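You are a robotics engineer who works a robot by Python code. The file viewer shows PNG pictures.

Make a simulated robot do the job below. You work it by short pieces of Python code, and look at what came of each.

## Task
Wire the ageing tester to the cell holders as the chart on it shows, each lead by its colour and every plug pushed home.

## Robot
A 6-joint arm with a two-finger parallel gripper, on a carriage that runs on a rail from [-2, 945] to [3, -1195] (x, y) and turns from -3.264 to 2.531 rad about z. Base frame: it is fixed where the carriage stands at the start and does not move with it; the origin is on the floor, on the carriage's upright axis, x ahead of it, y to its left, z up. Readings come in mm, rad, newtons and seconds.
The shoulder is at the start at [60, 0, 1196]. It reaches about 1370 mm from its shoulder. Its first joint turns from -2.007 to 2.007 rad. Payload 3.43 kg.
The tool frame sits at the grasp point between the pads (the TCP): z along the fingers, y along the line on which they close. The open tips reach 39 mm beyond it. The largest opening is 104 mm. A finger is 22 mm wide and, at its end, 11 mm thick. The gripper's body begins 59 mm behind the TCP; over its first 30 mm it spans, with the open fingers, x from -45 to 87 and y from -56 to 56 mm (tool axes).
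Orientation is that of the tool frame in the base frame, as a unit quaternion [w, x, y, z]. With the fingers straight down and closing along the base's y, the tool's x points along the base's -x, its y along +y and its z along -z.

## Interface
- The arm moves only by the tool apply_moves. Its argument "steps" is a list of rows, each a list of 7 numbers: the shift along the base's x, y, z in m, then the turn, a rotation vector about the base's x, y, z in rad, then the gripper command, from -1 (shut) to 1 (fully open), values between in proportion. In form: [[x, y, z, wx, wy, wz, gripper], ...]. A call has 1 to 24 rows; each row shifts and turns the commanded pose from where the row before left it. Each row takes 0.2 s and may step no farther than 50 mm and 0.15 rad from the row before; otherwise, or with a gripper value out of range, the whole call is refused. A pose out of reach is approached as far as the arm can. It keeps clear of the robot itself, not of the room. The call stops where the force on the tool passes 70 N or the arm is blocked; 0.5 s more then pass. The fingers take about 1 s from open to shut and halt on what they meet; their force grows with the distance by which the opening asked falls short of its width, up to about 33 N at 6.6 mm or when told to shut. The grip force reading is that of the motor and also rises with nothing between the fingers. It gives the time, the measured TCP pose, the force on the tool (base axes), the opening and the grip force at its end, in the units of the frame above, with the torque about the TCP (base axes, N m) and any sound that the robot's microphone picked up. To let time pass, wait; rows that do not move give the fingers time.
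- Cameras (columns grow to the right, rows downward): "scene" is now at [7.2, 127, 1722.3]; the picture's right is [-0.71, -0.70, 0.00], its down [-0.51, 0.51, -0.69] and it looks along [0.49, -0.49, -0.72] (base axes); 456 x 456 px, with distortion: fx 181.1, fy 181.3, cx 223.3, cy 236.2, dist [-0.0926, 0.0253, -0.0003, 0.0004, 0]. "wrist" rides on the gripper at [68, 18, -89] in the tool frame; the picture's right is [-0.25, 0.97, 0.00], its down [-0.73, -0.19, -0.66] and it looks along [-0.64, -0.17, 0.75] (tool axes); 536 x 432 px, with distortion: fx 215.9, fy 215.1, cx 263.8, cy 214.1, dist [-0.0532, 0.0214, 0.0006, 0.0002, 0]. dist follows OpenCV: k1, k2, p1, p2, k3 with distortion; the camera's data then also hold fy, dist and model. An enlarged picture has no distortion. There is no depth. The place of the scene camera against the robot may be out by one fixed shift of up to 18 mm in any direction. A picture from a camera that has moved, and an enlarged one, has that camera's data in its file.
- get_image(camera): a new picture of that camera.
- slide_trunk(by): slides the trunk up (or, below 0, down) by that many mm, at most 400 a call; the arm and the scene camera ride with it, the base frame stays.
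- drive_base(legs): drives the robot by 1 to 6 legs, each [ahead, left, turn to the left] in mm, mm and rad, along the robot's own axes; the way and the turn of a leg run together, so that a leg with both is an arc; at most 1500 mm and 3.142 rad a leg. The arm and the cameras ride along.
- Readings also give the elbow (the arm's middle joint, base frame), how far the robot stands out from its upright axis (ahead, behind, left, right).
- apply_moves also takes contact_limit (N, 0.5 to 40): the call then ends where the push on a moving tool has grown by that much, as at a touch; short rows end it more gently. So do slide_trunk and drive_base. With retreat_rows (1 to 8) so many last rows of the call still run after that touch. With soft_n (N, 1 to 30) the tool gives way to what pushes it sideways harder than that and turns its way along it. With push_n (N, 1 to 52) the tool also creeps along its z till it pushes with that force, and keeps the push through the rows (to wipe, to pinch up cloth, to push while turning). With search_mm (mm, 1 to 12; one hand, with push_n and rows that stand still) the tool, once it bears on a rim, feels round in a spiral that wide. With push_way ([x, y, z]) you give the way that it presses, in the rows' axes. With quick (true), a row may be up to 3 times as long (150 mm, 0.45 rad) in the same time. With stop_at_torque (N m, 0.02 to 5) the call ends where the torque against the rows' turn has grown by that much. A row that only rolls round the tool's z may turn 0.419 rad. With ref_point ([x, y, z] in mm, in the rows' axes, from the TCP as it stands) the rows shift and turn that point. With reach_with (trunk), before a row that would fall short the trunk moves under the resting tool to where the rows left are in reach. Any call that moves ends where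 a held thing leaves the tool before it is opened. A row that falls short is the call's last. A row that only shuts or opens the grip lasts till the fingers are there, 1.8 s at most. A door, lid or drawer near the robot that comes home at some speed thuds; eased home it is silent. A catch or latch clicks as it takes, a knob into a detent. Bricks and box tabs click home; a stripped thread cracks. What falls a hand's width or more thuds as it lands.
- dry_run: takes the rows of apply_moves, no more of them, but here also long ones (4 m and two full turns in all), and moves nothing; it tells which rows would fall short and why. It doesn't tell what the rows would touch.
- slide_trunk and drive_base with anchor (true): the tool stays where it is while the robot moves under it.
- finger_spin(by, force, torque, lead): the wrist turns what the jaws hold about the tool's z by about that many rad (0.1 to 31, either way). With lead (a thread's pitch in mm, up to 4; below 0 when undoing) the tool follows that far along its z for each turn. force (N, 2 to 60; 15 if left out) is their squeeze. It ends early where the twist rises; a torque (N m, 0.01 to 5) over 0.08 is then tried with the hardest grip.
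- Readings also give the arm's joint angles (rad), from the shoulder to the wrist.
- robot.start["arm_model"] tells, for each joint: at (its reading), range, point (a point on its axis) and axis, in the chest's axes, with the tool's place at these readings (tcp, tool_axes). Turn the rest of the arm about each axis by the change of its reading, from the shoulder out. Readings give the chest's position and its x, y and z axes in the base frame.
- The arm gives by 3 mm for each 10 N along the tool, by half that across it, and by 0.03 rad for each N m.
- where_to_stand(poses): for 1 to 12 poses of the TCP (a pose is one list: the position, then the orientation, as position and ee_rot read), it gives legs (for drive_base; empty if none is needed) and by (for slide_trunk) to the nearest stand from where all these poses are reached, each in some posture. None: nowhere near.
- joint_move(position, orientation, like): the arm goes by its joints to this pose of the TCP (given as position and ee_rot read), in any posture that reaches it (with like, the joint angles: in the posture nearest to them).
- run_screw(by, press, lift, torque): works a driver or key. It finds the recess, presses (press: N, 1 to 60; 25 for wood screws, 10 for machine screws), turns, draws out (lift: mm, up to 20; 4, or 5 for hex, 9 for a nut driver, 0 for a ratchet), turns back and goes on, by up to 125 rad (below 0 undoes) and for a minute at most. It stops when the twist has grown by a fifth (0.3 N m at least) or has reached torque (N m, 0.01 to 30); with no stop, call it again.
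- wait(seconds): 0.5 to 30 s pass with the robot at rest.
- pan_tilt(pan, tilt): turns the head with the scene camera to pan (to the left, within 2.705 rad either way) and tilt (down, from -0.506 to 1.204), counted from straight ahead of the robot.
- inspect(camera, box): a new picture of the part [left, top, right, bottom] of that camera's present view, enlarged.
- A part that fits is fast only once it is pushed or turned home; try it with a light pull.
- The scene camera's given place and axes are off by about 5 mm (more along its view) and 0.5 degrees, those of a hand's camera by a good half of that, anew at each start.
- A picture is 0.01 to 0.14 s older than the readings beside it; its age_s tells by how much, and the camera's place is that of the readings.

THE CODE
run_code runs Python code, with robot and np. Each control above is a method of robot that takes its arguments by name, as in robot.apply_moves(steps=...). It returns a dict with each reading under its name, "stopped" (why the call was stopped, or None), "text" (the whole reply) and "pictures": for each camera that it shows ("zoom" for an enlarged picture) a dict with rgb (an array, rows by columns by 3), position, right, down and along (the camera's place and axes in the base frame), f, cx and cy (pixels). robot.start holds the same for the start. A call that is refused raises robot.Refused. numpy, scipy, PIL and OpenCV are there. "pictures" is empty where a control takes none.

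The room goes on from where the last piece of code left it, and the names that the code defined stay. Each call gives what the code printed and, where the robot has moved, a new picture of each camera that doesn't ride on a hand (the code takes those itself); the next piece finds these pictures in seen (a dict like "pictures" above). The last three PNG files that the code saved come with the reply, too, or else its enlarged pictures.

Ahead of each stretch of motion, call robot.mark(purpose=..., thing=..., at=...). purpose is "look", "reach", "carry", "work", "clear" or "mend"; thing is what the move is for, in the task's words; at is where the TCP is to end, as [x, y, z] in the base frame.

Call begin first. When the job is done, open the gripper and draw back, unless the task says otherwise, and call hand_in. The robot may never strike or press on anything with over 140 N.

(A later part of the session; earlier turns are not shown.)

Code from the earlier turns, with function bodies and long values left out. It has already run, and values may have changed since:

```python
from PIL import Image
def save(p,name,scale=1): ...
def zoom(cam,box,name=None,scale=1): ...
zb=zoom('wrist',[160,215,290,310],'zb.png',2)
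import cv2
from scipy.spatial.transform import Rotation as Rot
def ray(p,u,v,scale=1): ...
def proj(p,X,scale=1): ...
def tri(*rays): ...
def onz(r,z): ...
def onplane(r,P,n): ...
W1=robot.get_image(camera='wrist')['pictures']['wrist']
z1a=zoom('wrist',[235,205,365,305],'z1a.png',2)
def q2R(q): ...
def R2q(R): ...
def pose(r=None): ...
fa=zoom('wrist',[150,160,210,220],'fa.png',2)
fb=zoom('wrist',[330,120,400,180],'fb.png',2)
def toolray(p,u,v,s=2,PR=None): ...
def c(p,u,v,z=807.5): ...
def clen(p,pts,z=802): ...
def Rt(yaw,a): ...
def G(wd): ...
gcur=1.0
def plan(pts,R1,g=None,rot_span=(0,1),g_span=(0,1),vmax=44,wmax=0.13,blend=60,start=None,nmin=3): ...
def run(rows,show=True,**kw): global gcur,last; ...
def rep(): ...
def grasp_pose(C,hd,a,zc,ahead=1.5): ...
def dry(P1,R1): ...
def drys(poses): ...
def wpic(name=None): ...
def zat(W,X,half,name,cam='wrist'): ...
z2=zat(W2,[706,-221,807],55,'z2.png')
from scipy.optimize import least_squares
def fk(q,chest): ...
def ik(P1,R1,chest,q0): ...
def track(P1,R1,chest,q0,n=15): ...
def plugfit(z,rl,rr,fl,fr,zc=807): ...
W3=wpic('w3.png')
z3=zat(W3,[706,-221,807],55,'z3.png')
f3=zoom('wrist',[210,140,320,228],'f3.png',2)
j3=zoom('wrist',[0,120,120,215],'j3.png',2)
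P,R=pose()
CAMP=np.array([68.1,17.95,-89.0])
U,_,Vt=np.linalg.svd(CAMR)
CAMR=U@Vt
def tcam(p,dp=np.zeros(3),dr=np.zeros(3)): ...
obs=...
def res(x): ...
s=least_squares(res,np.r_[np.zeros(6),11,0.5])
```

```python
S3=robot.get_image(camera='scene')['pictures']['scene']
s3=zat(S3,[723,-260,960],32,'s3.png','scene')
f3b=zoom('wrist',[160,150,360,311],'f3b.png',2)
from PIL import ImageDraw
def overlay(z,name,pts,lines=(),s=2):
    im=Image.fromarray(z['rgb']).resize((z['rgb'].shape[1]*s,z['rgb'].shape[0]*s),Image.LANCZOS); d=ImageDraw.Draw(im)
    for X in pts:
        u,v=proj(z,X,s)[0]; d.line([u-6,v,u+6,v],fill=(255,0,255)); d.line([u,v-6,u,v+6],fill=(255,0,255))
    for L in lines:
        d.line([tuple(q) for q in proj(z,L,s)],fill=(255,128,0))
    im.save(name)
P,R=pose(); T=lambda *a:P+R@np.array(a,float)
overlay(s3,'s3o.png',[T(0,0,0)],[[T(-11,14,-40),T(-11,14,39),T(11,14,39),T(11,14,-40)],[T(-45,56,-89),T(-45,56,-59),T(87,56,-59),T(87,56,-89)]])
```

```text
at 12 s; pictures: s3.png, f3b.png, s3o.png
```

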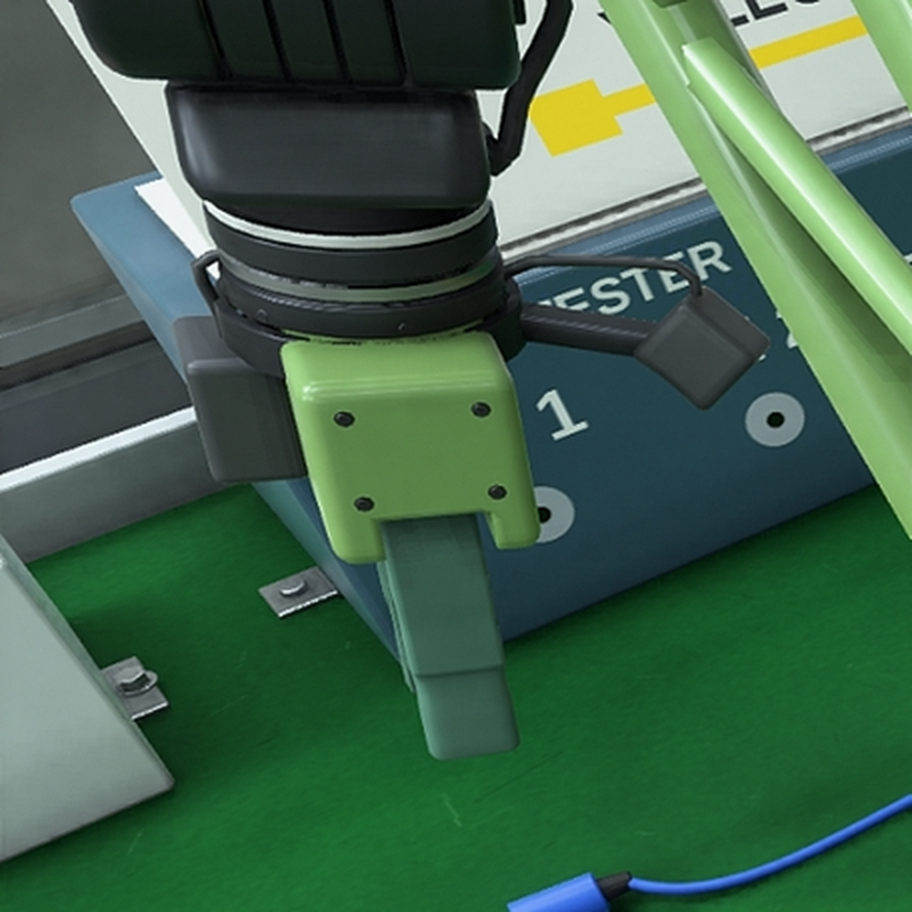

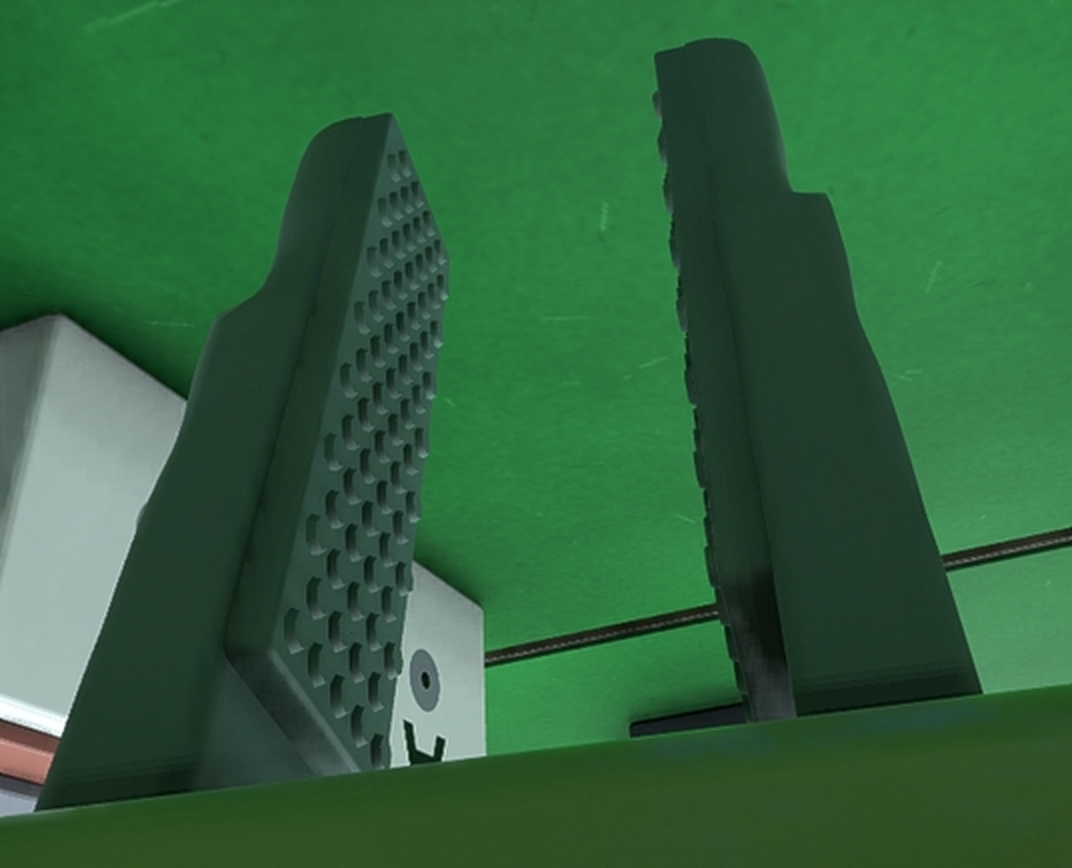

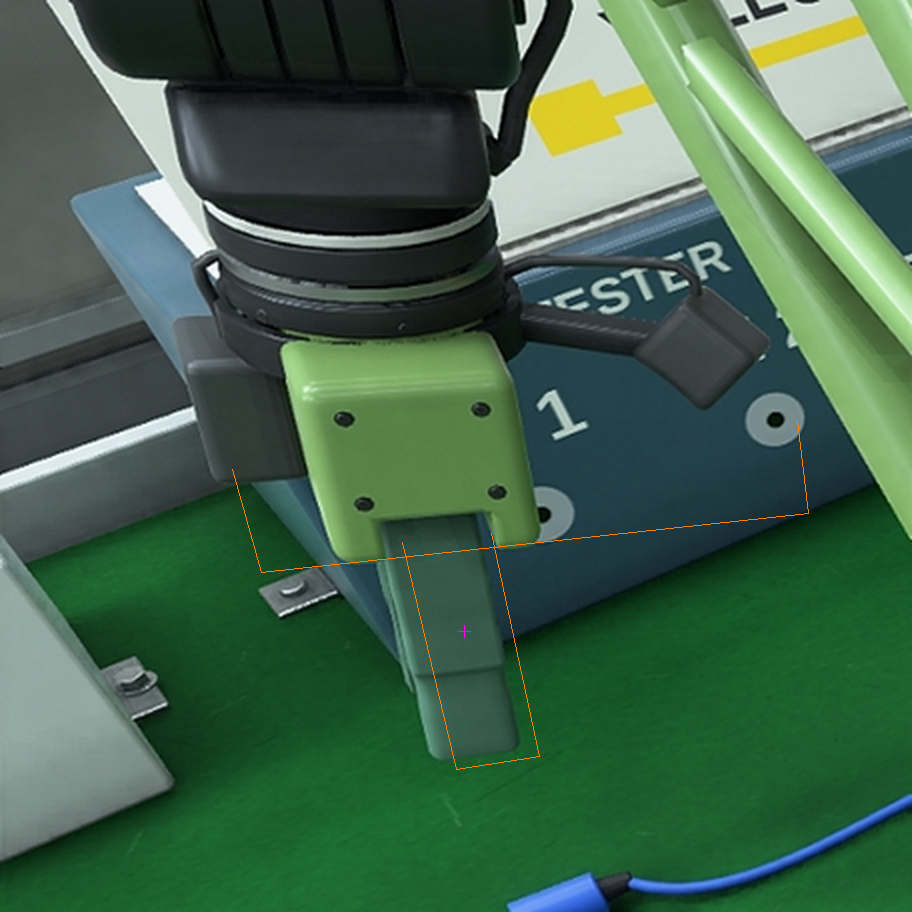

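```python
for n,p,uv,y in [('tip rear',f3b,(392,112),-14.7),('tip front',f3b,(450,262),-14.7),('top rear',f3b,(270,650),-14.7),
   ('open tip rear',W1,(364,344),-52.7),('open tip front',W1,(391,394),-52.7),('open top rear',W1,(272,517),-52.7),('open top front',W1,(322,562),-52.7),
   ('openR tip rear',W1,(688,270),52.7),('openR top rear',W1,(799,424),52.7),('openR top front',W1,(787,492),52.7)]:
    for dy in (0,0.6):
        print(n,dy,onplane(ray(tcam(p,np.array([0,dy,0])),*uv,2),[0,y,0],[0,1,0]),end='  ')
    print()
# scale-only solution from both fingers
for nm,(p,a,b,wd) in dict(o=(None,(fa,560,177),(fb,232,217),103.8),c=(None,(f3,220,301),(f3,702,192),27.9)).items():
    ra=ray(tcam(a[0]),*a[1:],2); rb=ray(tcam(b[0]),*b[1:],2)
    for off in (0,0.7,1.2):
        zz=np.linspace(0,60,601); sep=np.array([onz(rb,z)[1]-onz(ra,z)[1] for z in zz]); z=np.interp(wd+2*off,sep,zz)
        print(nm,off,onz(ra,z),onz(rb,z))
```

```text
tip rear 0 [ 13.34 -14.7   19.69]  tip rear 0.6 [ 12.34 -14.7   21.69]  
tip front 0 [ -6.76 -14.7   18.83]  tip front 0.6 [ -8.14 -14.7   20.81]  
top rear 0 [ 13.9  -14.7  -48.07]  top rear 0.6 [ 12.9  -14.7  -47.32]  
open tip rear 0 [ 12.53 -52.7   36.38]  open tip rear 0.6 [ 12.06 -52.7   37.44]  
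open tip front 0 [ -8.01 -52.7   35.34]  open tip front 0.6 [ -8.66 -52.7   36.4 ]  
open top rear 0 [ 11.4  -52.7  -33.75]  open top rear 0.6 [ 10.92 -52.7  -33.28]  
open top front 0 [ -7.29 -52.7  -33.22]  open top front 0.6 [ -7.93 -52.7  -32.75]  
openR tip rear 0 [ 9.09 52.7  40.18]  openR tip rear 0.6 [10.1  52.7  37.95]  
openR top rear 0 [  7.8   52.7  -30.73]  openR top rear 0.6 [  8.84  52.7  -31.74]  
openR top front 0 [-10.8   52.7  -31.37]  openR top front 0.6 [ -9.44  52.7  -32.37]  
o 0 [ 12.96 -52.34  35.26] [11.64 51.46 35.26]
o 0.7 [ 12.21 -53.29  36.93] [10.88 51.91 36.93]
o 1.2 [ 11.68 -53.96  38.13] [10.33 52.24 38.13]
c 0 [ 14.92 -13.84  16.62] [14.55 14.06 16.62]
c 0.7 [ 12.25 -15.44  21.92] [11.87 13.86 21.92]
c 1.2 [ 10.34 -16.58  25.7 ] [ 9.95 13.72 25.7 ]
at 12 s; pictures: none, as the robot has not moved
```

```python
def Ltip(wd): return 39-0.202*(104-wd)
def grasp_pose(C,hd,a,zc,ahead=2.5,wd=13):
    f=np.array([np.cos(np.radians(hd)),np.sin(np.radians(hd)),0]); ar=np.radians(a); L=Ltip(wd)
    P=np.array([C[0],C[1],0.])+f*(-13+ahead+11*np.cos(ar)-L*np.sin(ar)); P[2]=zc+11*np.sin(ar)+L*np.cos(ar)
    return P,Rt(hd,a)
DP=np.array([-0.5,0.65,1.3])   # camera mounting offset seen from the finger corners
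Cbf=np.array([726.3,-223.0,807])+pose()[1]@DP*[1,1,0]
Pg,Rg=grasp_pose(Cbf,80.7,23,801)
print(Pg)
robot.mark(purpose='reach',thing='blue lead, first plug',at=list(map(float,Pg)))
run(plan([Pg+[0,0,19]],Rg,g=G(21),vmax=25,g_span=(0,0.6)))
W4=wpic('w4.png'); z4=zoom('wrist',[215,130,325,218],'z4.png',2); z4['PR']=pose()
```

```text
[ 724.44 -230.4   824.28]
t 13.6 P [ 724.2 -229.7  842.6] yaw 80.31 tilt 22.92 roll -0.02 F [-0.3, -0.1, 0.0] T [0.0, -0.03, 0.0] open 21.0 gf 0.0 stop None
at 14 s; pictures: scene, w4.png, z4.png
```

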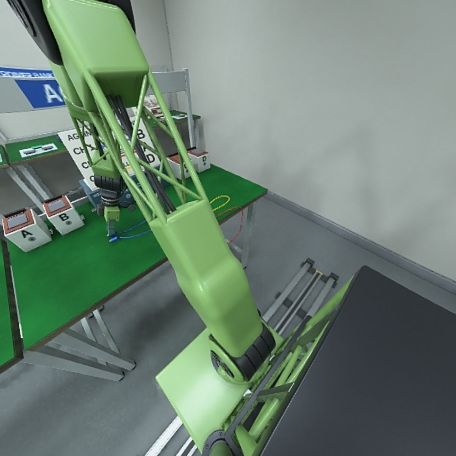

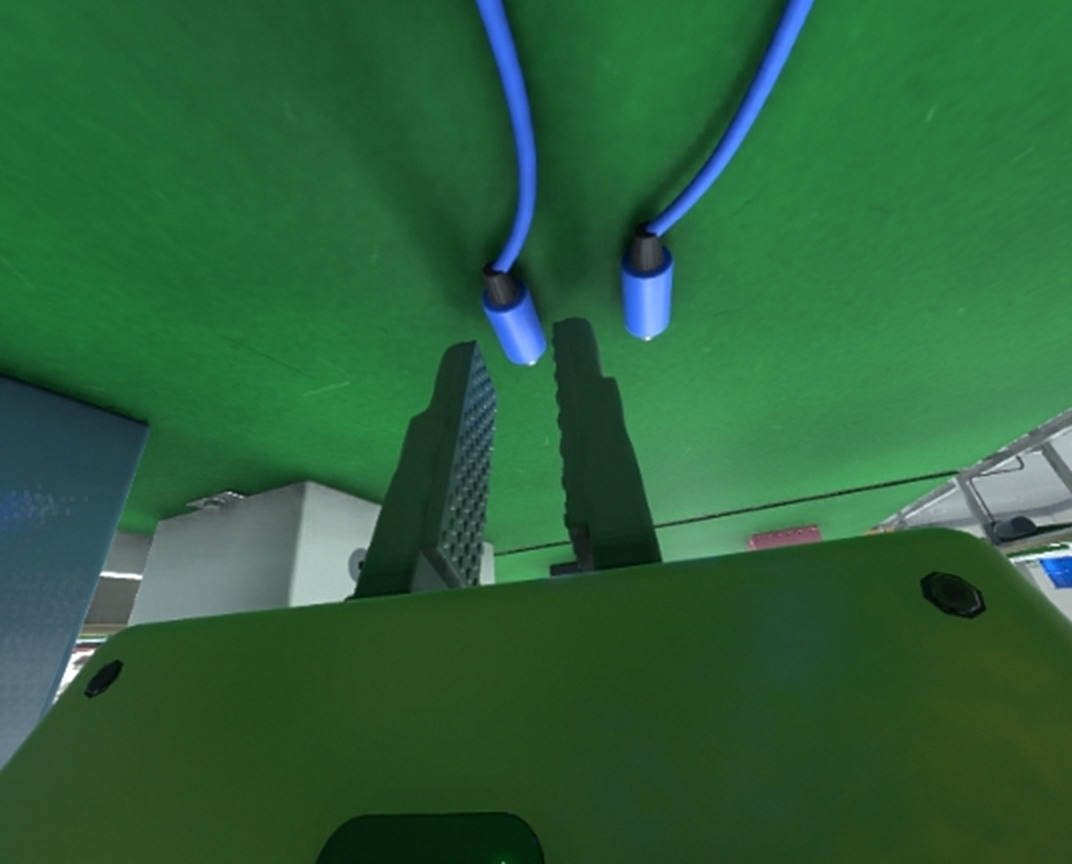

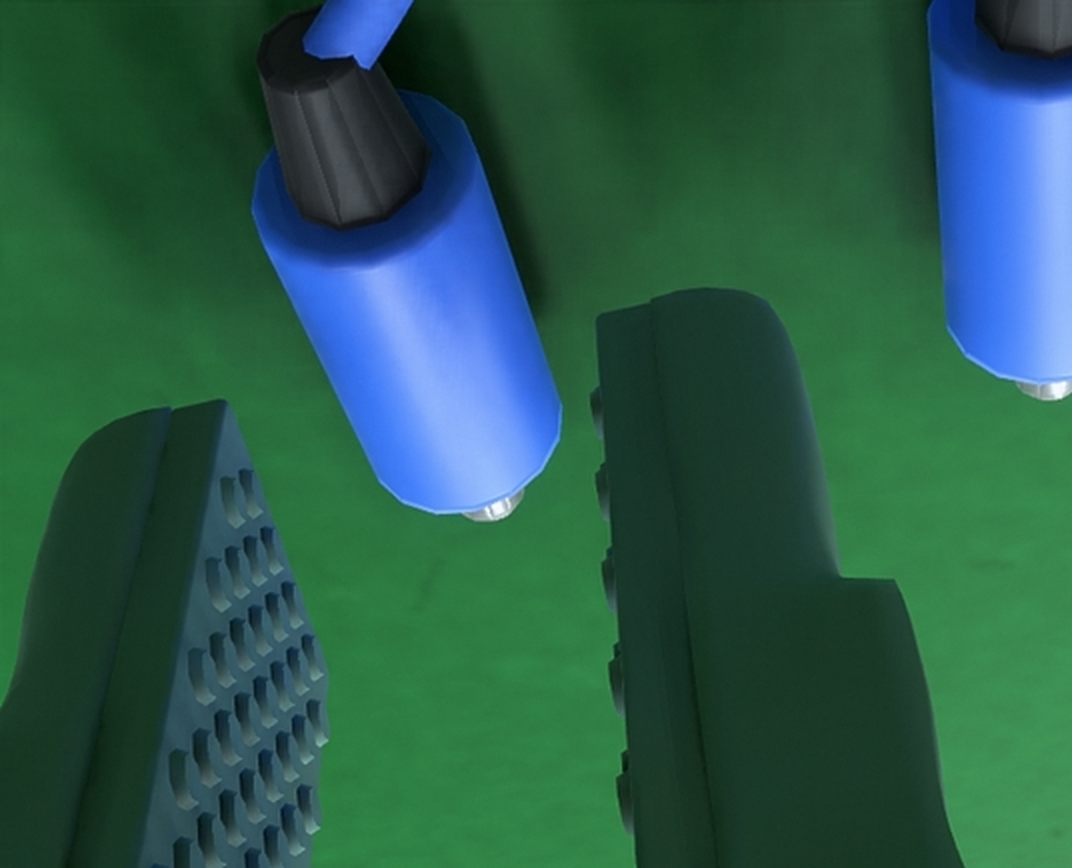

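```python
from scipy import ndimage as ndi
from scipy.spatial import ConvexHull
def wcam(z,PR=None):
    P,R=PR or z['PR']; q=tcam(z,DP); q.update(position=P+R@q['position'],right=R@q['right'],down=R@q['down'],along=R@q['along']); return q
def cmask(z,col):
    a=cv2.resize(z['rgb'],None,fx=2,fy=2,interpolation=cv2.INTER_CUBIC).astype(float); r_,g_,b_=a[...,0],a[...,1],a[...,2]
    if col=='b': return (b_-g_>22)&(b_>70)
    if col=='r': return (r_-g_>30)&(r_>70)
    if col=='y': return (r_>0.8*g_)&(r_-b_>45)&(r_>90)
def contour(z,col,seed):
    m=ndi.binary_opening(cmask(z,col),iterations=2); lab,_=ndi.label(m); m=lab==lab[int(seed[1]),int(seed[0])]
    assert lab[int(seed[1]),int(seed[0])]>0
    cs,_=cv2.findContours(m.astype(np.uint8),cv2.RETR_EXTERNAL,cv2.CHAIN_APPROX_NONE); c=max(cs,key=len)[:,0,:].astype(float)
    h=ConvexHull(c); d=(c@h.equations[:,:2].T+h.equations[:,2]).max(1)
    ok=(d>-4)&(c[:,0]>3)&(c[:,1]>3)&(c[:,0]<m.shape[1]-4)&(c[:,1]<m.shape[0]-4)
    return c[ok][::3]
def cyl(C,ax,r_=6.9,L=26,n=36):
    ax=ax/np.linalg.norm(ax); e1=np.cross(ax,[0.1,0.2,1]); e1/=np.linalg.norm(e1); e2=np.cross(ax,e1)
    t=np.linspace(0,2*np.pi,n,endpoint=False); ring=r_*(np.outer(np.cos(t),e1)+np.outer(np.sin(t),e2))
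    return np.r_[C-ax*L/2+ring,C+ax*L/2+ring]
def sil(cam,c,pts):
    h=ConvexHull(proj(cam,pts,2)); return (c@h.equations[:,:2].T+h.equations[:,2]).max(1)
def hv(hd,pt=0): return np.array([np.cos(np.radians(hd))*np.cos(np.radians(pt)),np.sin(np.radians(hd))*np.cos(np.radians(pt)),np.sin(np.radians(pt))])
def fitplug(z,col,C0,hd0,zc=None,seed=None,PR=None,name=None):
    cam=wcam(z,PR); seed=seed or proj(cam,np.array(C0,float),2)[0]; c=contour(z,col,seed)
    f=lambda x: np.r_[sil(cam,c,cyl(x[:3],hv(x[3]))),(0 if zc is None else 200*(x[2]-zc))]
    s=least_squares(f,np.r_[C0,hd0],loss='soft_l1',f_scale=2,diff_step=None)
    if zc is not None: s=least_squares(lambda x: sil(cam,c,cyl(np.r_[x[:2],zc],hv(x[2]))),np.r_[s.x[:2],s.x[3]],loss='soft_l1',f_scale=2); s.x=np.r_[s.x[:2],zc,s.x[2]]
    print('plug',s.x,'med res',np.median(np.abs(s.fun)).round(2),'n',len(c))
    if name:
        uv=proj(cam,cyl(s.x[:3],hv(s.x[3])),2); h=ConvexHull(uv); X=cyl(s.x[:3],hv(s.x[3]))[np.r_[h.vertices,h.vertices[0]]]
        overlay(cam,name,[s.x[:3]+22*hv(s.x[3])],[X])
    return s.x[:3],s.x[3]
for z in (z2,z3,z4):
    fitplug(z,'b',Cbf,80.7); fitplug(z,'b',Cbf,80.7,zc=807)
for uv in ((226,399),(330,672)): print(onplane(ray(tcam(z4,DP),*uv,2),[0,-11.2,0],[0,1,0]))
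for uv in ((220,301),(328,570)): print(onplane(ray(tcam(f3,DP),*uv,2),[0,-14.65,0],[0,1,0]))
for nm,(a,b,wd) in dict(o=((fa,560,177),(fb,232,217),103.8),c=((f3,220,301),(f3,702,192),27.9),d=((z4,226,399),(z4,595,315),21.0)).items():
    ra=ray(tcam(a[0],DP),*a[1:],2); rb=ray(tcam(b[0],DP),*b[1:],2)
    zz=np.linspace(0,60,601); sep=np.array([onz(rb,z)[1]-onz(ra,z)[1] for z in zz]); z=np.interp(wd+1.4,sep,zz)
    print(nm,onz(ra,z),onz(rb,z), 'by x=11:',onplane(ra,[11,0,0],[1,0,0]),onplane(rb,[11,0,0],[1,0,0]))
```

```text
plug [ 725.35 -224.14  808.85   80.45] med res 0.92 n 249
plug [ 725.77 -222.91  807.     80.48] med res 1.67 n 249
plug [ 725.46 -223.51  807.88   80.45] med res 1.31 n 257
plug [ 725.66 -222.94  807.     80.47] med res 1.66 n 257
plug [ 726.45 -222.75  806.85   80.3 ] med res 1.4 n 291
plug [ 726.38 -222.94  807.     80.29] med res 1.25 n 291
[ 11.78 -11.2   21.61]
[ -8.88 -11.2   21.49]
[ 11.98 -14.65  22.76]
[ -8.58 -14.65  22.72]
o [ 11.71 -52.64  38.23] [10.38 52.56 38.23] by x=11: [ 11.   -53.55  39.84] [11.   52.19 36.86]
c [ 11.75 -14.79  23.22] [11.37 14.51 23.22] by x=11: [ 11.   -15.24  24.7 ] [11.   14.49 23.94]
d [ 11.44 -11.38  22.29] [11.2  11.02 22.29] by x=11: [ 11.   -11.62  23.14] [11.   10.99 22.67]
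at 14 s; pictures: none, as the robot has not moved
```

```python
Cbf=np.array([726.2,-222.9,807])
Pg,Rg=grasp_pose(Cbf,80.4,23,801)
robot.mark(purpose='reach',thing='blue lead, first plug',at=list(map(float,Pg)))
P,R=pose(); d=Pg-P
rows=[[d[0]/2000,d[1]/2000,-0.006,0,0,0,gcur]]*2+[[0,0,-0.002,0,0,0,gcur]]+[[0,0,-0.0012,0,0,0,gcur]]*4
print(Pg,P[2]-12-2-4.8)
run(rows,contact_limit=2.5)
W5=wpic(); z5=zoom('wrist',[215,140,325,228],'z5.png',2); z5['PR']=pose()
```

```text
[ 724.79 -231.21  824.28] 823.8000000000001
t 15.5 P [ 725.  -232.4  826.1] yaw 80.31 tilt 22.92 roll -0.02 F [0.6, -0.2, 0.1] T [0.0, 0.01, -0.01] open 21.0 gf 0.0 stop stopped in row 7: the force on the tool changed by as much as was asked; the commanded pose now lies on the row's line, as far along as the tool got
    ["stopped in row 7: the force on the tool changed by as much as was asked; the commanded pose now lies on the row's line, as far along as the tool got"]
at 16 s; pictures: scene, z5.png
```

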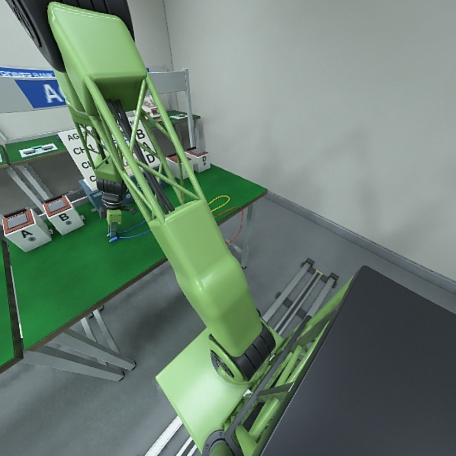

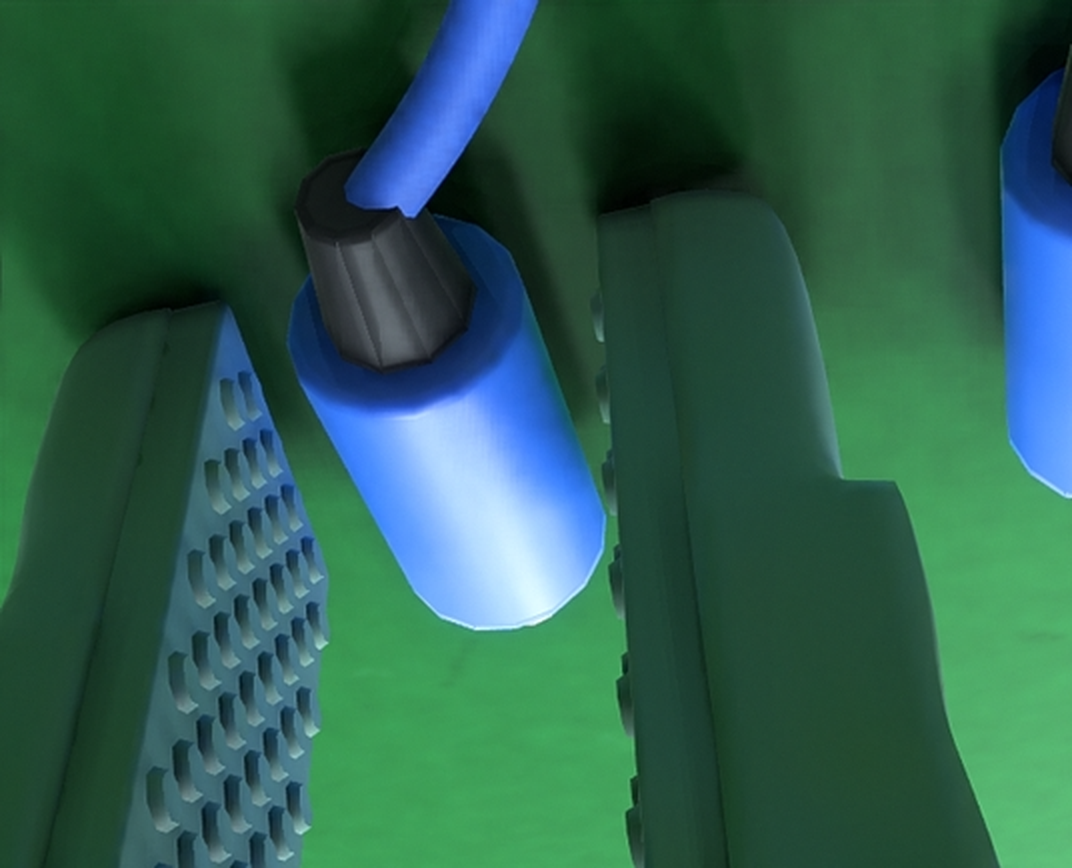

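```python
def cmask(z,col):
    a=cv2.resize(z['rgb'],None,fx=2,fy=2,interpolation=cv2.INTER_CUBIC).astype(float); r_,g_,b_=a[...,0],a[...,1],a[...,2]
    white=(r_>190)&(g_>190)&(b_>190)
    if col=='b': return ((b_-g_>18)&(b_>70)&(b_-r_>45))|white|((b_>200)&(b_>=g_))
    if col=='r': return ((r_-g_>30)&(r_>70))
    if col=='y': return ((r_>0.8*g_)&(r_-b_>45)&(r_>90))
C5,h5=fitplug(z5,'b',Cbf,80.4)
P,R=pose(); print('in tool',R.T@(C5-P))
run([[0,0,0,0,0,0,-1]])
W6=wpic(); z6=zoom('wrist',[215,140,325,228],'z6.png',2); z6['PR']=pose()
```

```text
plug [ 727.19 -222.85  806.11   80.37] med res 1.57 n 254
in tool [-1.23 -0.54 22.22]
t 16.3 P [ 725.  -232.3  826.1] yaw 80.31 tilt 22.92 roll -0.02 F [-0.2, 0.3, -0.1] T [0.0, 0.02, 0.03] open 14.0 gf 33.0 stop None
    ['mean force: [0.12, 0.04, 0.06]']
at 16 s; pictures: scene, z6.png
```

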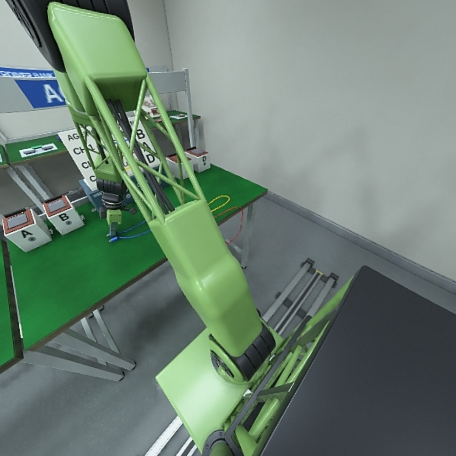

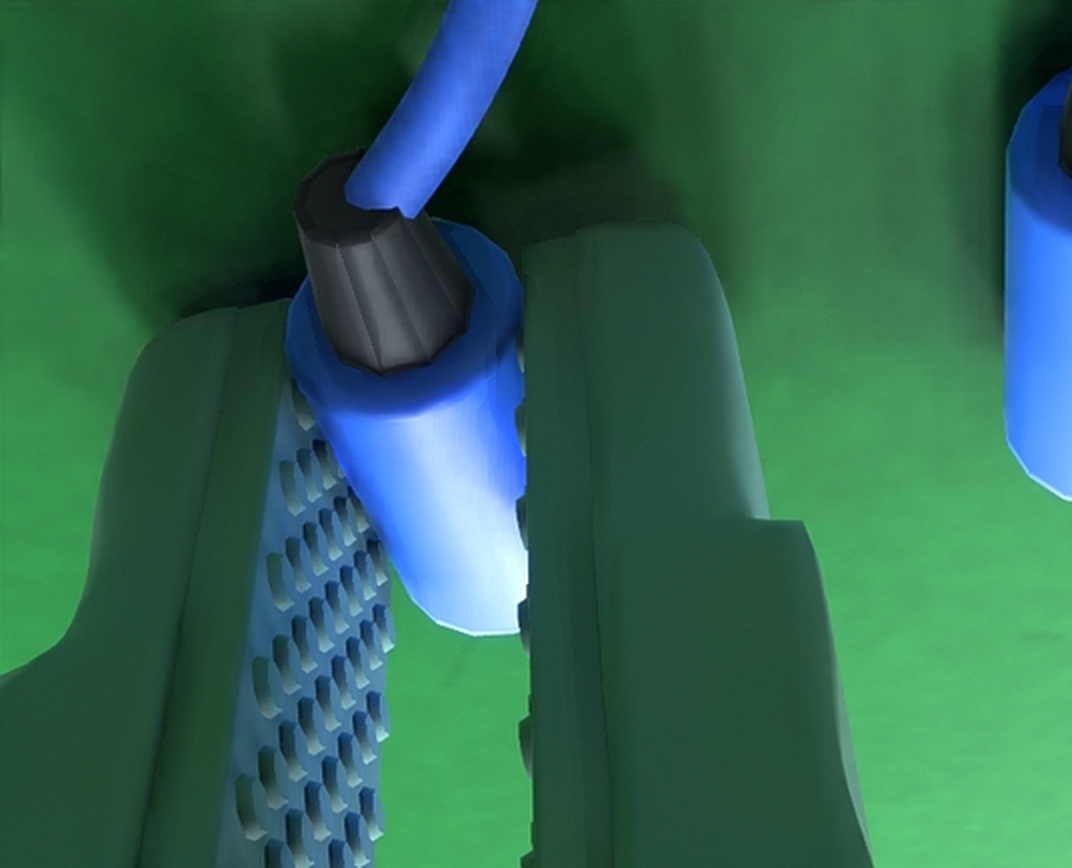

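```python
P,R=pose()
HD=-0.5
def hold_from_table(C):
    P,R=pose(); yv=R[:,1]; f=np.cross(yv,[0,0,1]); f/=np.linalg.norm(f)
    c=R.T@(np.array(C)-P); c[1]=0
    return c,R.T@f
cT,aT=hold_from_table([726.3,-222.8,806.9]); print(cT,aT)
def tiltof(aT): return np.degrees(np.arctan2(aT[2],-aT[0]))
def ins_pose(J,gap,left=0,up=0):
    R1=Rt(HD,tiltof(aT)); n=hv(HD); l=np.array([-n[1],n[0],0])
    return np.array(J)-n*gap+l*left+[0,0,up]-R1@(cT+22*aT),R1
J1=np.array([889.5,-301,845.5])
P1,R1=ins_pose(J1,32,left=9)
Pend,_=ins_pose(J1,-9)
robot.mark(purpose='carry',thing='blue lead, first plug to CH 1',at=list(map(float,Pend)))
rows=plan([P+[0,0,55],P1+[-45,20,12],P1],R1,rot_span=(0.1,0.92),blend=45,vmax=30)
print(len(rows),robot.dry_run(steps=rows)['text'])
run(rows)
W7=wpic('w7.png'); z7=zoom('wrist',[205,160,335,265],'z7.png',2); z7['PR']=pose()
```

```text
[-1.35  0.   21.42] [-0.92  0.    0.39]
14 every row is in reach
t 19.6 P [ 826.4 -290.1  864.6] yaw -0.27 tilt 23.43 roll -0.18 F [0.4, 0.7, -0.1] T [0.0, -0.01, 0.0] open 14.0 gf 32.6 stop None
at 20 s; pictures: scene, w7.png, z7.png
```

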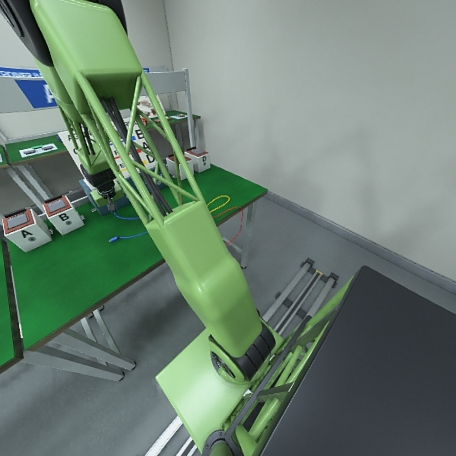

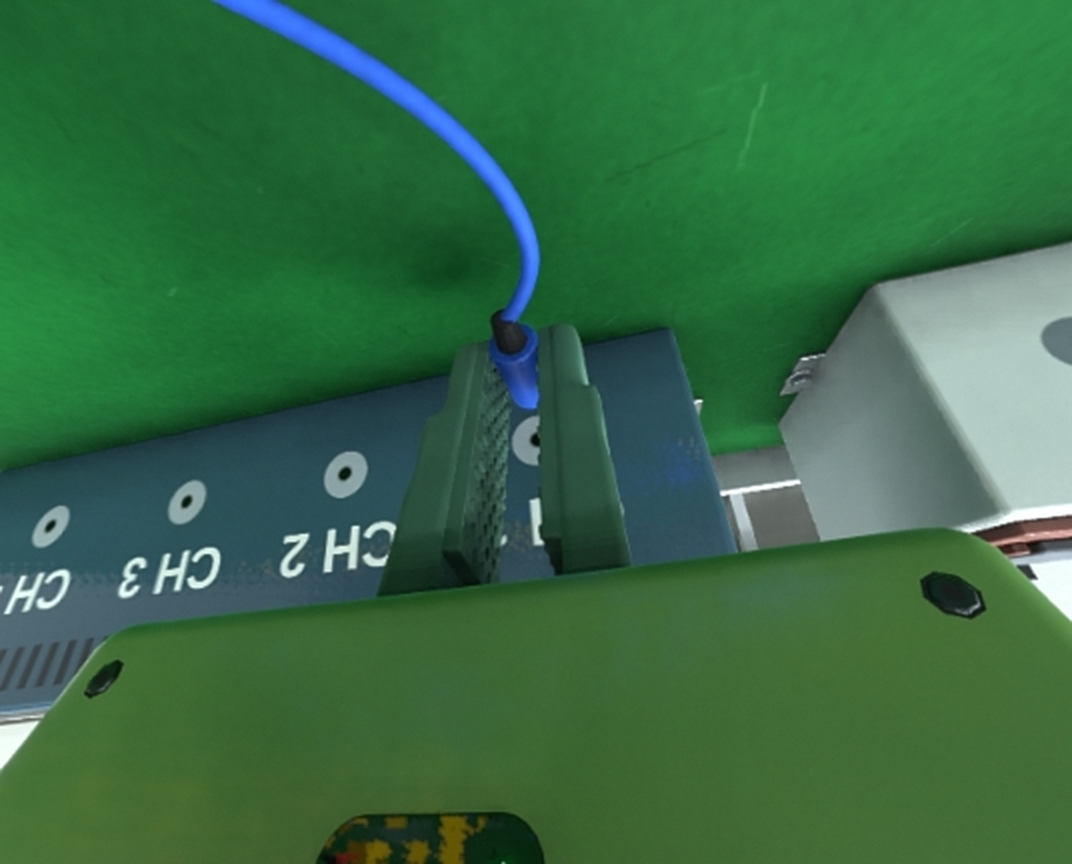

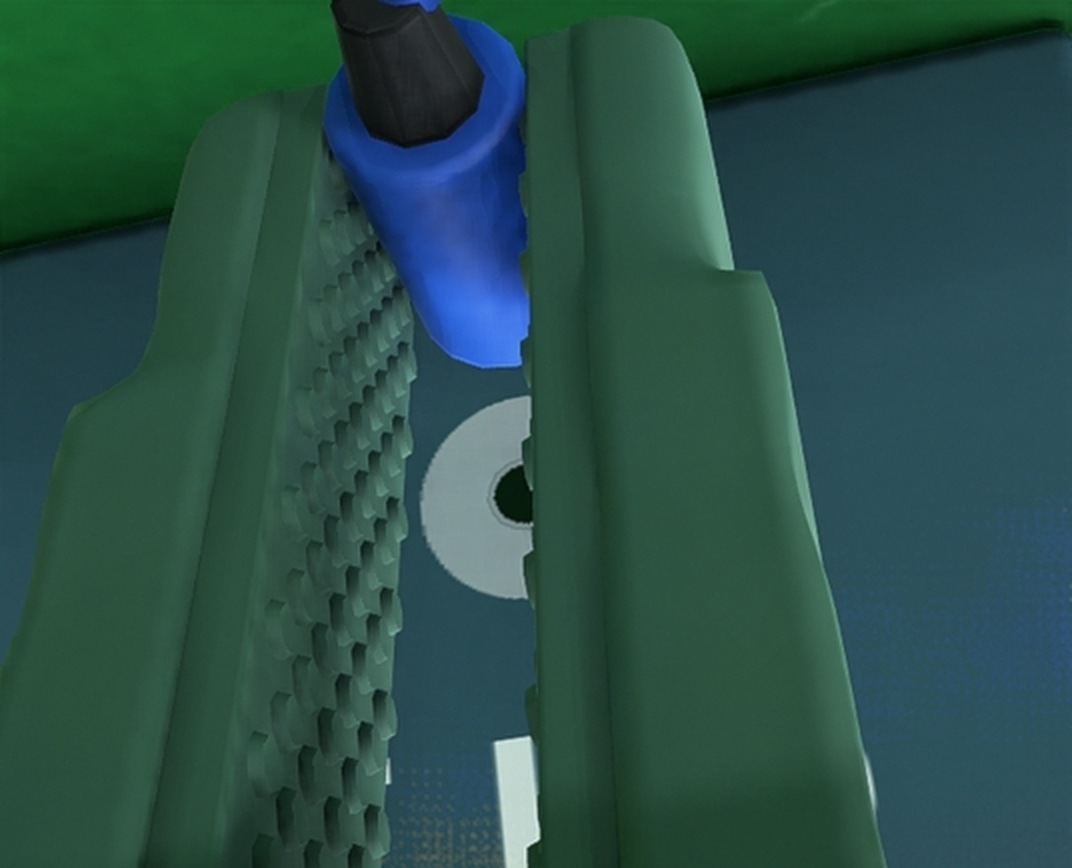

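```python
def ringpts(z,seed,thr=None):
    a=cv2.GaussianBlur(cv2.resize(z['rgb'],None,fx=2,fy=2,interpolation=cv2.INTER_CUBIC),(0,0),1.2).astype(float).mean(2)
    return a
def darkblob(z,seed,rad=45):
    a=cv2.resize(z['rgb'],None,fx=2,fy=2,interpolation=cv2.INTER_CUBIC).astype(float).mean(2)
    u,v=int(seed[0]),int(seed[1]); sub=a[max(0,v-rad):v+rad,max(0,u-rad):u+rad]
    lo=np.percentile(sub,0.5); ring=np.percentile(sub,70)
    m=sub<(lo+ring)/2*0.8; lab,n=ndi.label(m); cs=ndi.center_of_mass(m,lab,range(1,n+1)); ar=ndi.sum(m,lab,range(1,n+1))
    k=min(range(n),key=lambda i: np.hypot(cs[i][0]-(v-max(0,v-rad)),cs[i][1]-(u-max(0,u-rad)))+(1e3 if ar[i]<12 else 0))
    return cs[k][1]+max(0,u-rad),cs[k][0]+max(0,v-rad)
j7=zoom('wrist',[10,190,200,310],'j7.png',2); j7['PR']=pose()
print(j7['rgb'].shape)
def fitheld(z,col,c0,a0,name=None):
    cam=tcam(z,DP); c=contour(z,col,proj(cam,np.array(c0)+[3,-2,-4],2)[0])
    A=lambda t:np.array([-np.cos(np.radians(t)),0,np.sin(np.radians(t))])
    def f(x):
        d=sil(cam,c,cyl(np.array([x[0],0,x[1]]),A(x[2]))); return np.where(d<-6,-6+0*d,d)
    s=least_squares(f,[c0[0],c0[2],tiltof(a0)],loss='soft_l1',f_scale=1.5)
    print('held',s.x,np.median(np.abs(s.fun)).round(2))
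    C=np.array([s.x[0],0,s.x[1]])
    if name:
        X=cyl(C,A(s.x[2])); overlay(cam,name,[C+22*A(s.x[2])],[X[:36],X[36:]])
    return C,A(s.x[2])
h7=zoom('wrist',[220,145,300,210],'h7.png',2)
fitheld(z6,'b',cT,aT); fitheld(h7,'b',cT,aT,'h7o.png')
```

```text
(434, 536, 3)
held [ 12.62  -6.34 -64.81] 6.0
held [-0.02 18.9  21.57] 3.2
at 20 s; pictures: j7.png, h7.png, h7o.png
```

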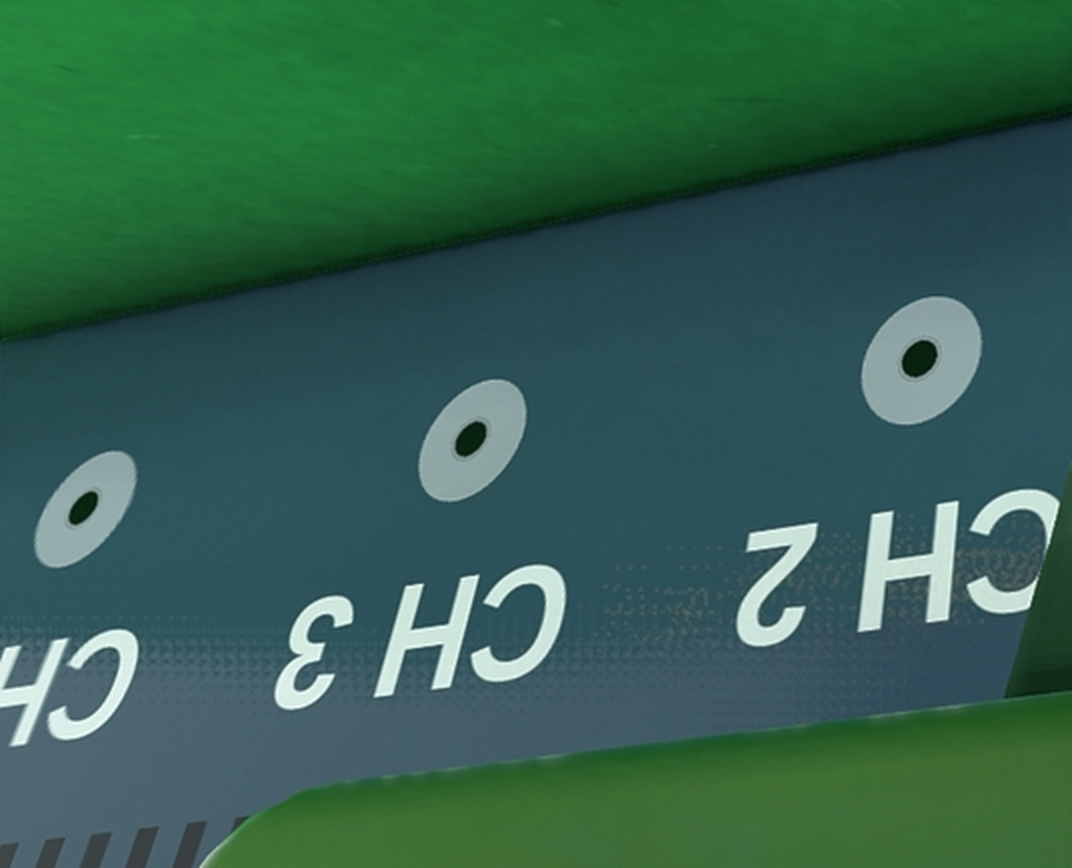

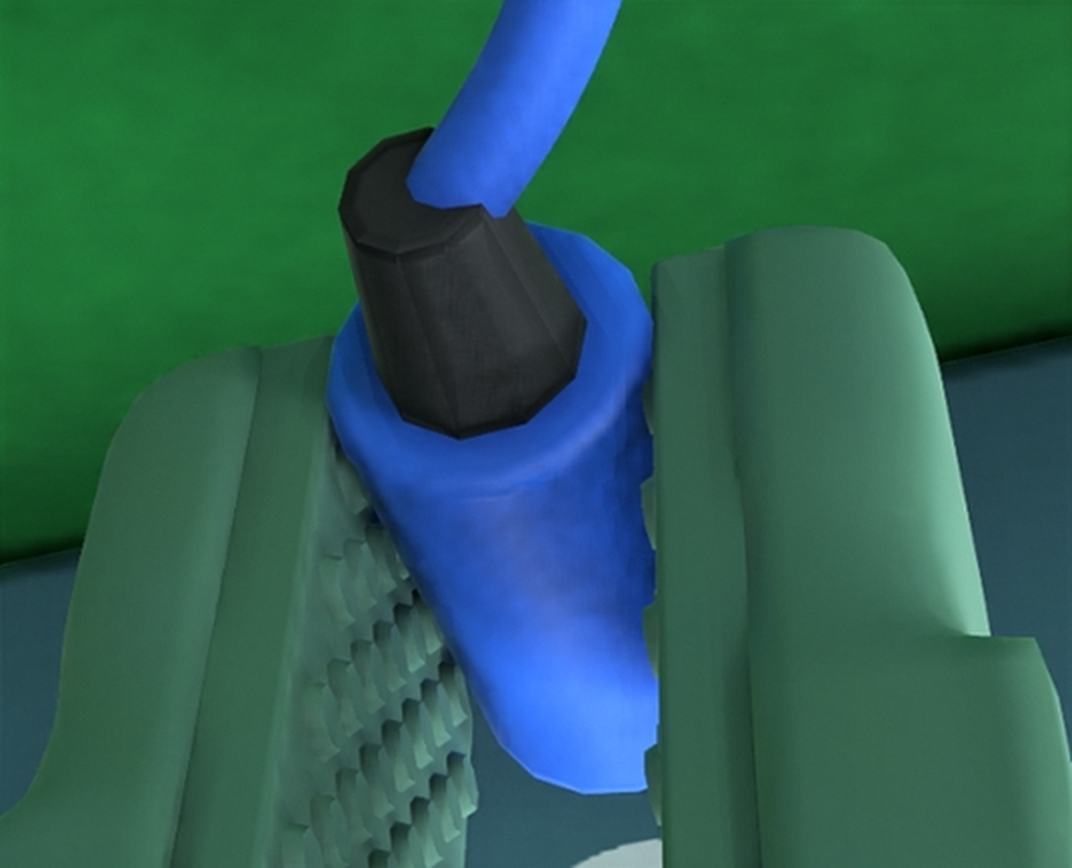

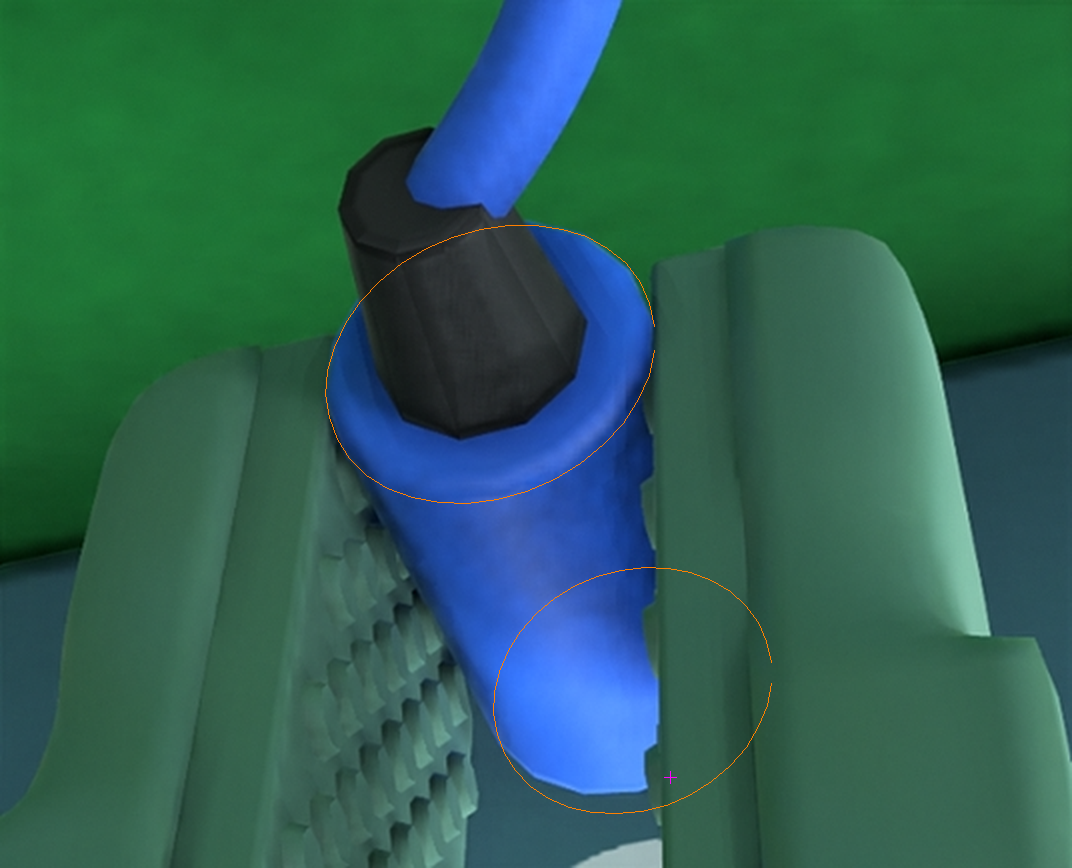

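```python
def showheld(z,name,c=None,a=None):
    c=cT if c is None else c; a=aT if a is None else a
    X=cyl(c,a); overlay(tcam(z,DP),name,[c+22*a],[np.r_[X[:36],X[:1]],np.r_[X[36:],X[36:37]]])
showheld(h7,'h7o.png')
px={'CH2':darkblob(j7,(919,358)),'CH3':darkblob(j7,(470,438)),'CH4':darkblob(j7,(83,508))}; print(px)
rs=[ray(wcam(z7),524,493,2)]+[ray(wcam(j7),*px[k],2) for k in ('CH2','CH3','CH4')]
def f(x):
    out=[]
    for i,(o,d) in enumerate(rs):
        X=x[:3]+i*90*np.array([np.sin(x[3]),-np.cos(x[3]),x[4]]); out+=list(np.cross(d,X-o))
    return out
s=least_squares(f,[889,-301,845,0,0]); print(s.x[:3],np.degrees(s.x[3:]),np.round(s.fun,2))
for r_,o in zip(rs,[((zb,743,261),(z1a,768,158)),((zb,574,305),(z1a,565,211)),((zb,413,346),(z1a,373,261)),((zb,261,386),(z1a,191,309))]):
    print(onplane(r_,[889.5,-301,0],hv(HD)),tri(r_,ray(*o[0],2),ray(*o[1],2)))
print('foot line',[onz(ray(wcam(j7),*q,2),800.5) for q in ((0,342),(500,232),(1070,116))], onz(ray(wcam(z7),1066,30,2),800.5))
j3['PR']=W3['PR']; print(tri(rs[0],ray(wcam(j3),118,298,2)))
```

```text
{'CH2': (np.float64(919.0716577540107), np.float64(358.2951871657754)), 'CH3': (np.float64(470.46153846153845), np.float64(438.5013736263736)), 'CH4': (np.float64(82.95221843003412), np.float64(507.6552901023891))}
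[ 890.24 -298.58  843.92] [-0.34 -0.66] [ 0.    0.01 -0.   -0.01 -0.02  0.01 -0.    0.   -0.01  0.    0.    0.  ]
[ 889.52 -298.45  844.27] (array([ 890.86, -300.55,  844.1 ]), [1.92, 1.92, 1.87])
[ 888.74 -387.88  843.32] (array([ 892.53, -392.01,  841.63]), [1.14, 2.21, 1.52])
[ 887.96 -476.97  842.44] (array([ 891.73, -482.89,  840.87]), [0.76, 2.2, 1.82])
[ 887.19 -565.84  841.53] (array([ 891.35, -573.76,  840.13]), [0.64, 1.77, 1.95])
foot line [array([ 885.38, -607.2 ,  800.5 ]), array([ 887.03, -482.08,  800.5 ]), array([ 891.34, -363.57,  800.5 ])] [ 893.68 -234.3   800.5 ]
(array([ 891.04, -298.99,  843.19]), [0.42, 0.42])
at 20 s; pictures: h7o.png
```

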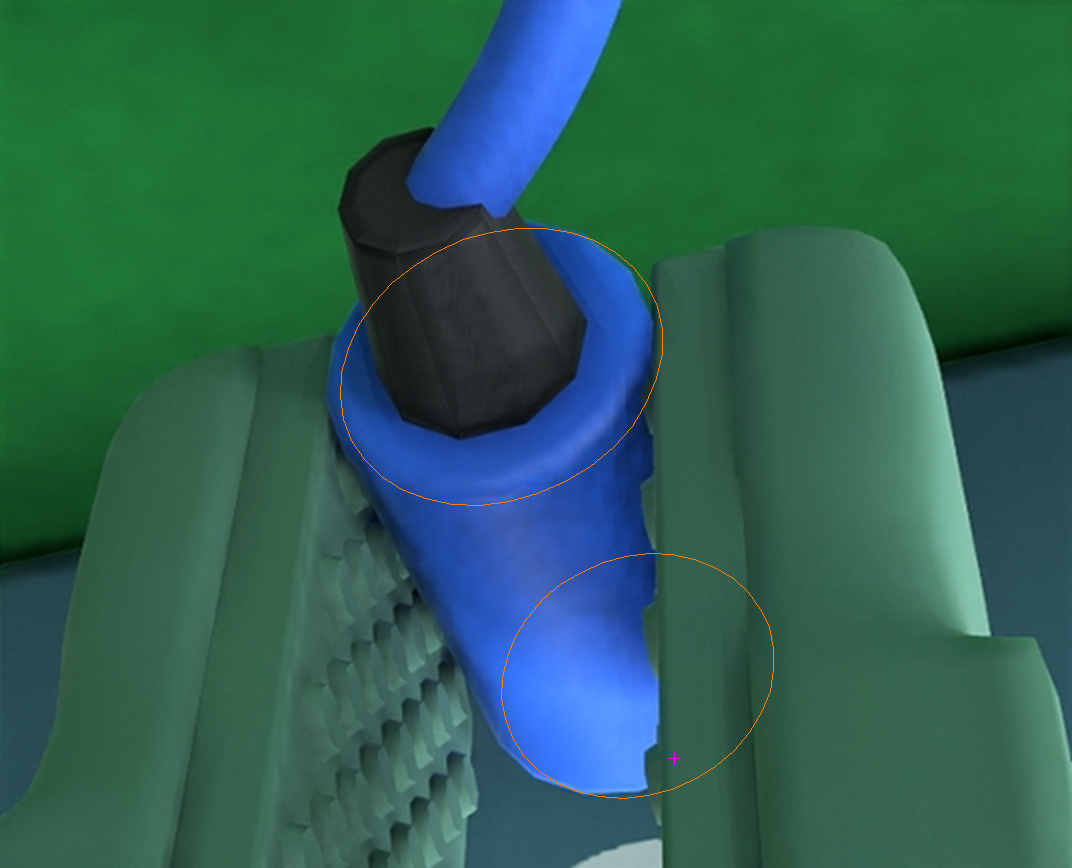

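```python
J1=np.array([890.2,-298.4,844.0]); cT=cT+np.array([0.3,0,-0.6])
def tip():
    P,R=pose(); return P+R@(cT+22*aT)
def where(J):
    n=hv(HD); l=np.array([-n[1],n[0],0]); d=tip()-J; print('pin depth %.1f left %.1f up %.1f'%(d@n,d@l,d[2])); return d@n
def approach(J,depth=7,lim=6,gap=4):
    n=hv(HD); t=tip(); a=J-n*(gap+5)-t; rows=[]
    k=max(2,int(np.ceil(np.linalg.norm(a)/5)))
    rows+=[[*map(float,a/k/1000),0,0,0,-1]]*k
    rows+=[[*map(float,n*0.0025),0,0,0,-1]]*2
    m=int(np.ceil((gap+depth)/1.3)); rows+=[[*map(float,n*(gap+depth)/m/1000),0,0,0,-1]]*m
    run(rows,contact_limit=lim); return where(J)
where(J1)
robot.mark(purpose='work',thing='blue plug into CH 1',at=list(map(float,ins_pose(J1,-9)[0])))
approach(J1)
W8=wpic(); z8=zoom('wrist',[205,145,335,250],'z8.png',2); z8['PR']=pose()
```

```text
pin depth -32.6 left 7.8 up 2.1
t 22.8 P [ 859.4 -298.   862.2] yaw -0.16 tilt 23.43 roll -0.20 F [-0.7, 2.5, 0.0] T [0.02, 0.01, 0.06] open 14.0 gf 33.4 stop stopped in row 13: the force on the tool changed by as much as was asked; the commanded pose now lies on the row's line, as far along as the tool got
    ["stopped in row 13: the force on the tool changed by as much as was asked; the commanded pose now lies on the row's line, as far along as the tool got"]
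pin depth 0.4 left 0.3 up -0.3
at 23 s; pictures: scene, z8.png
```

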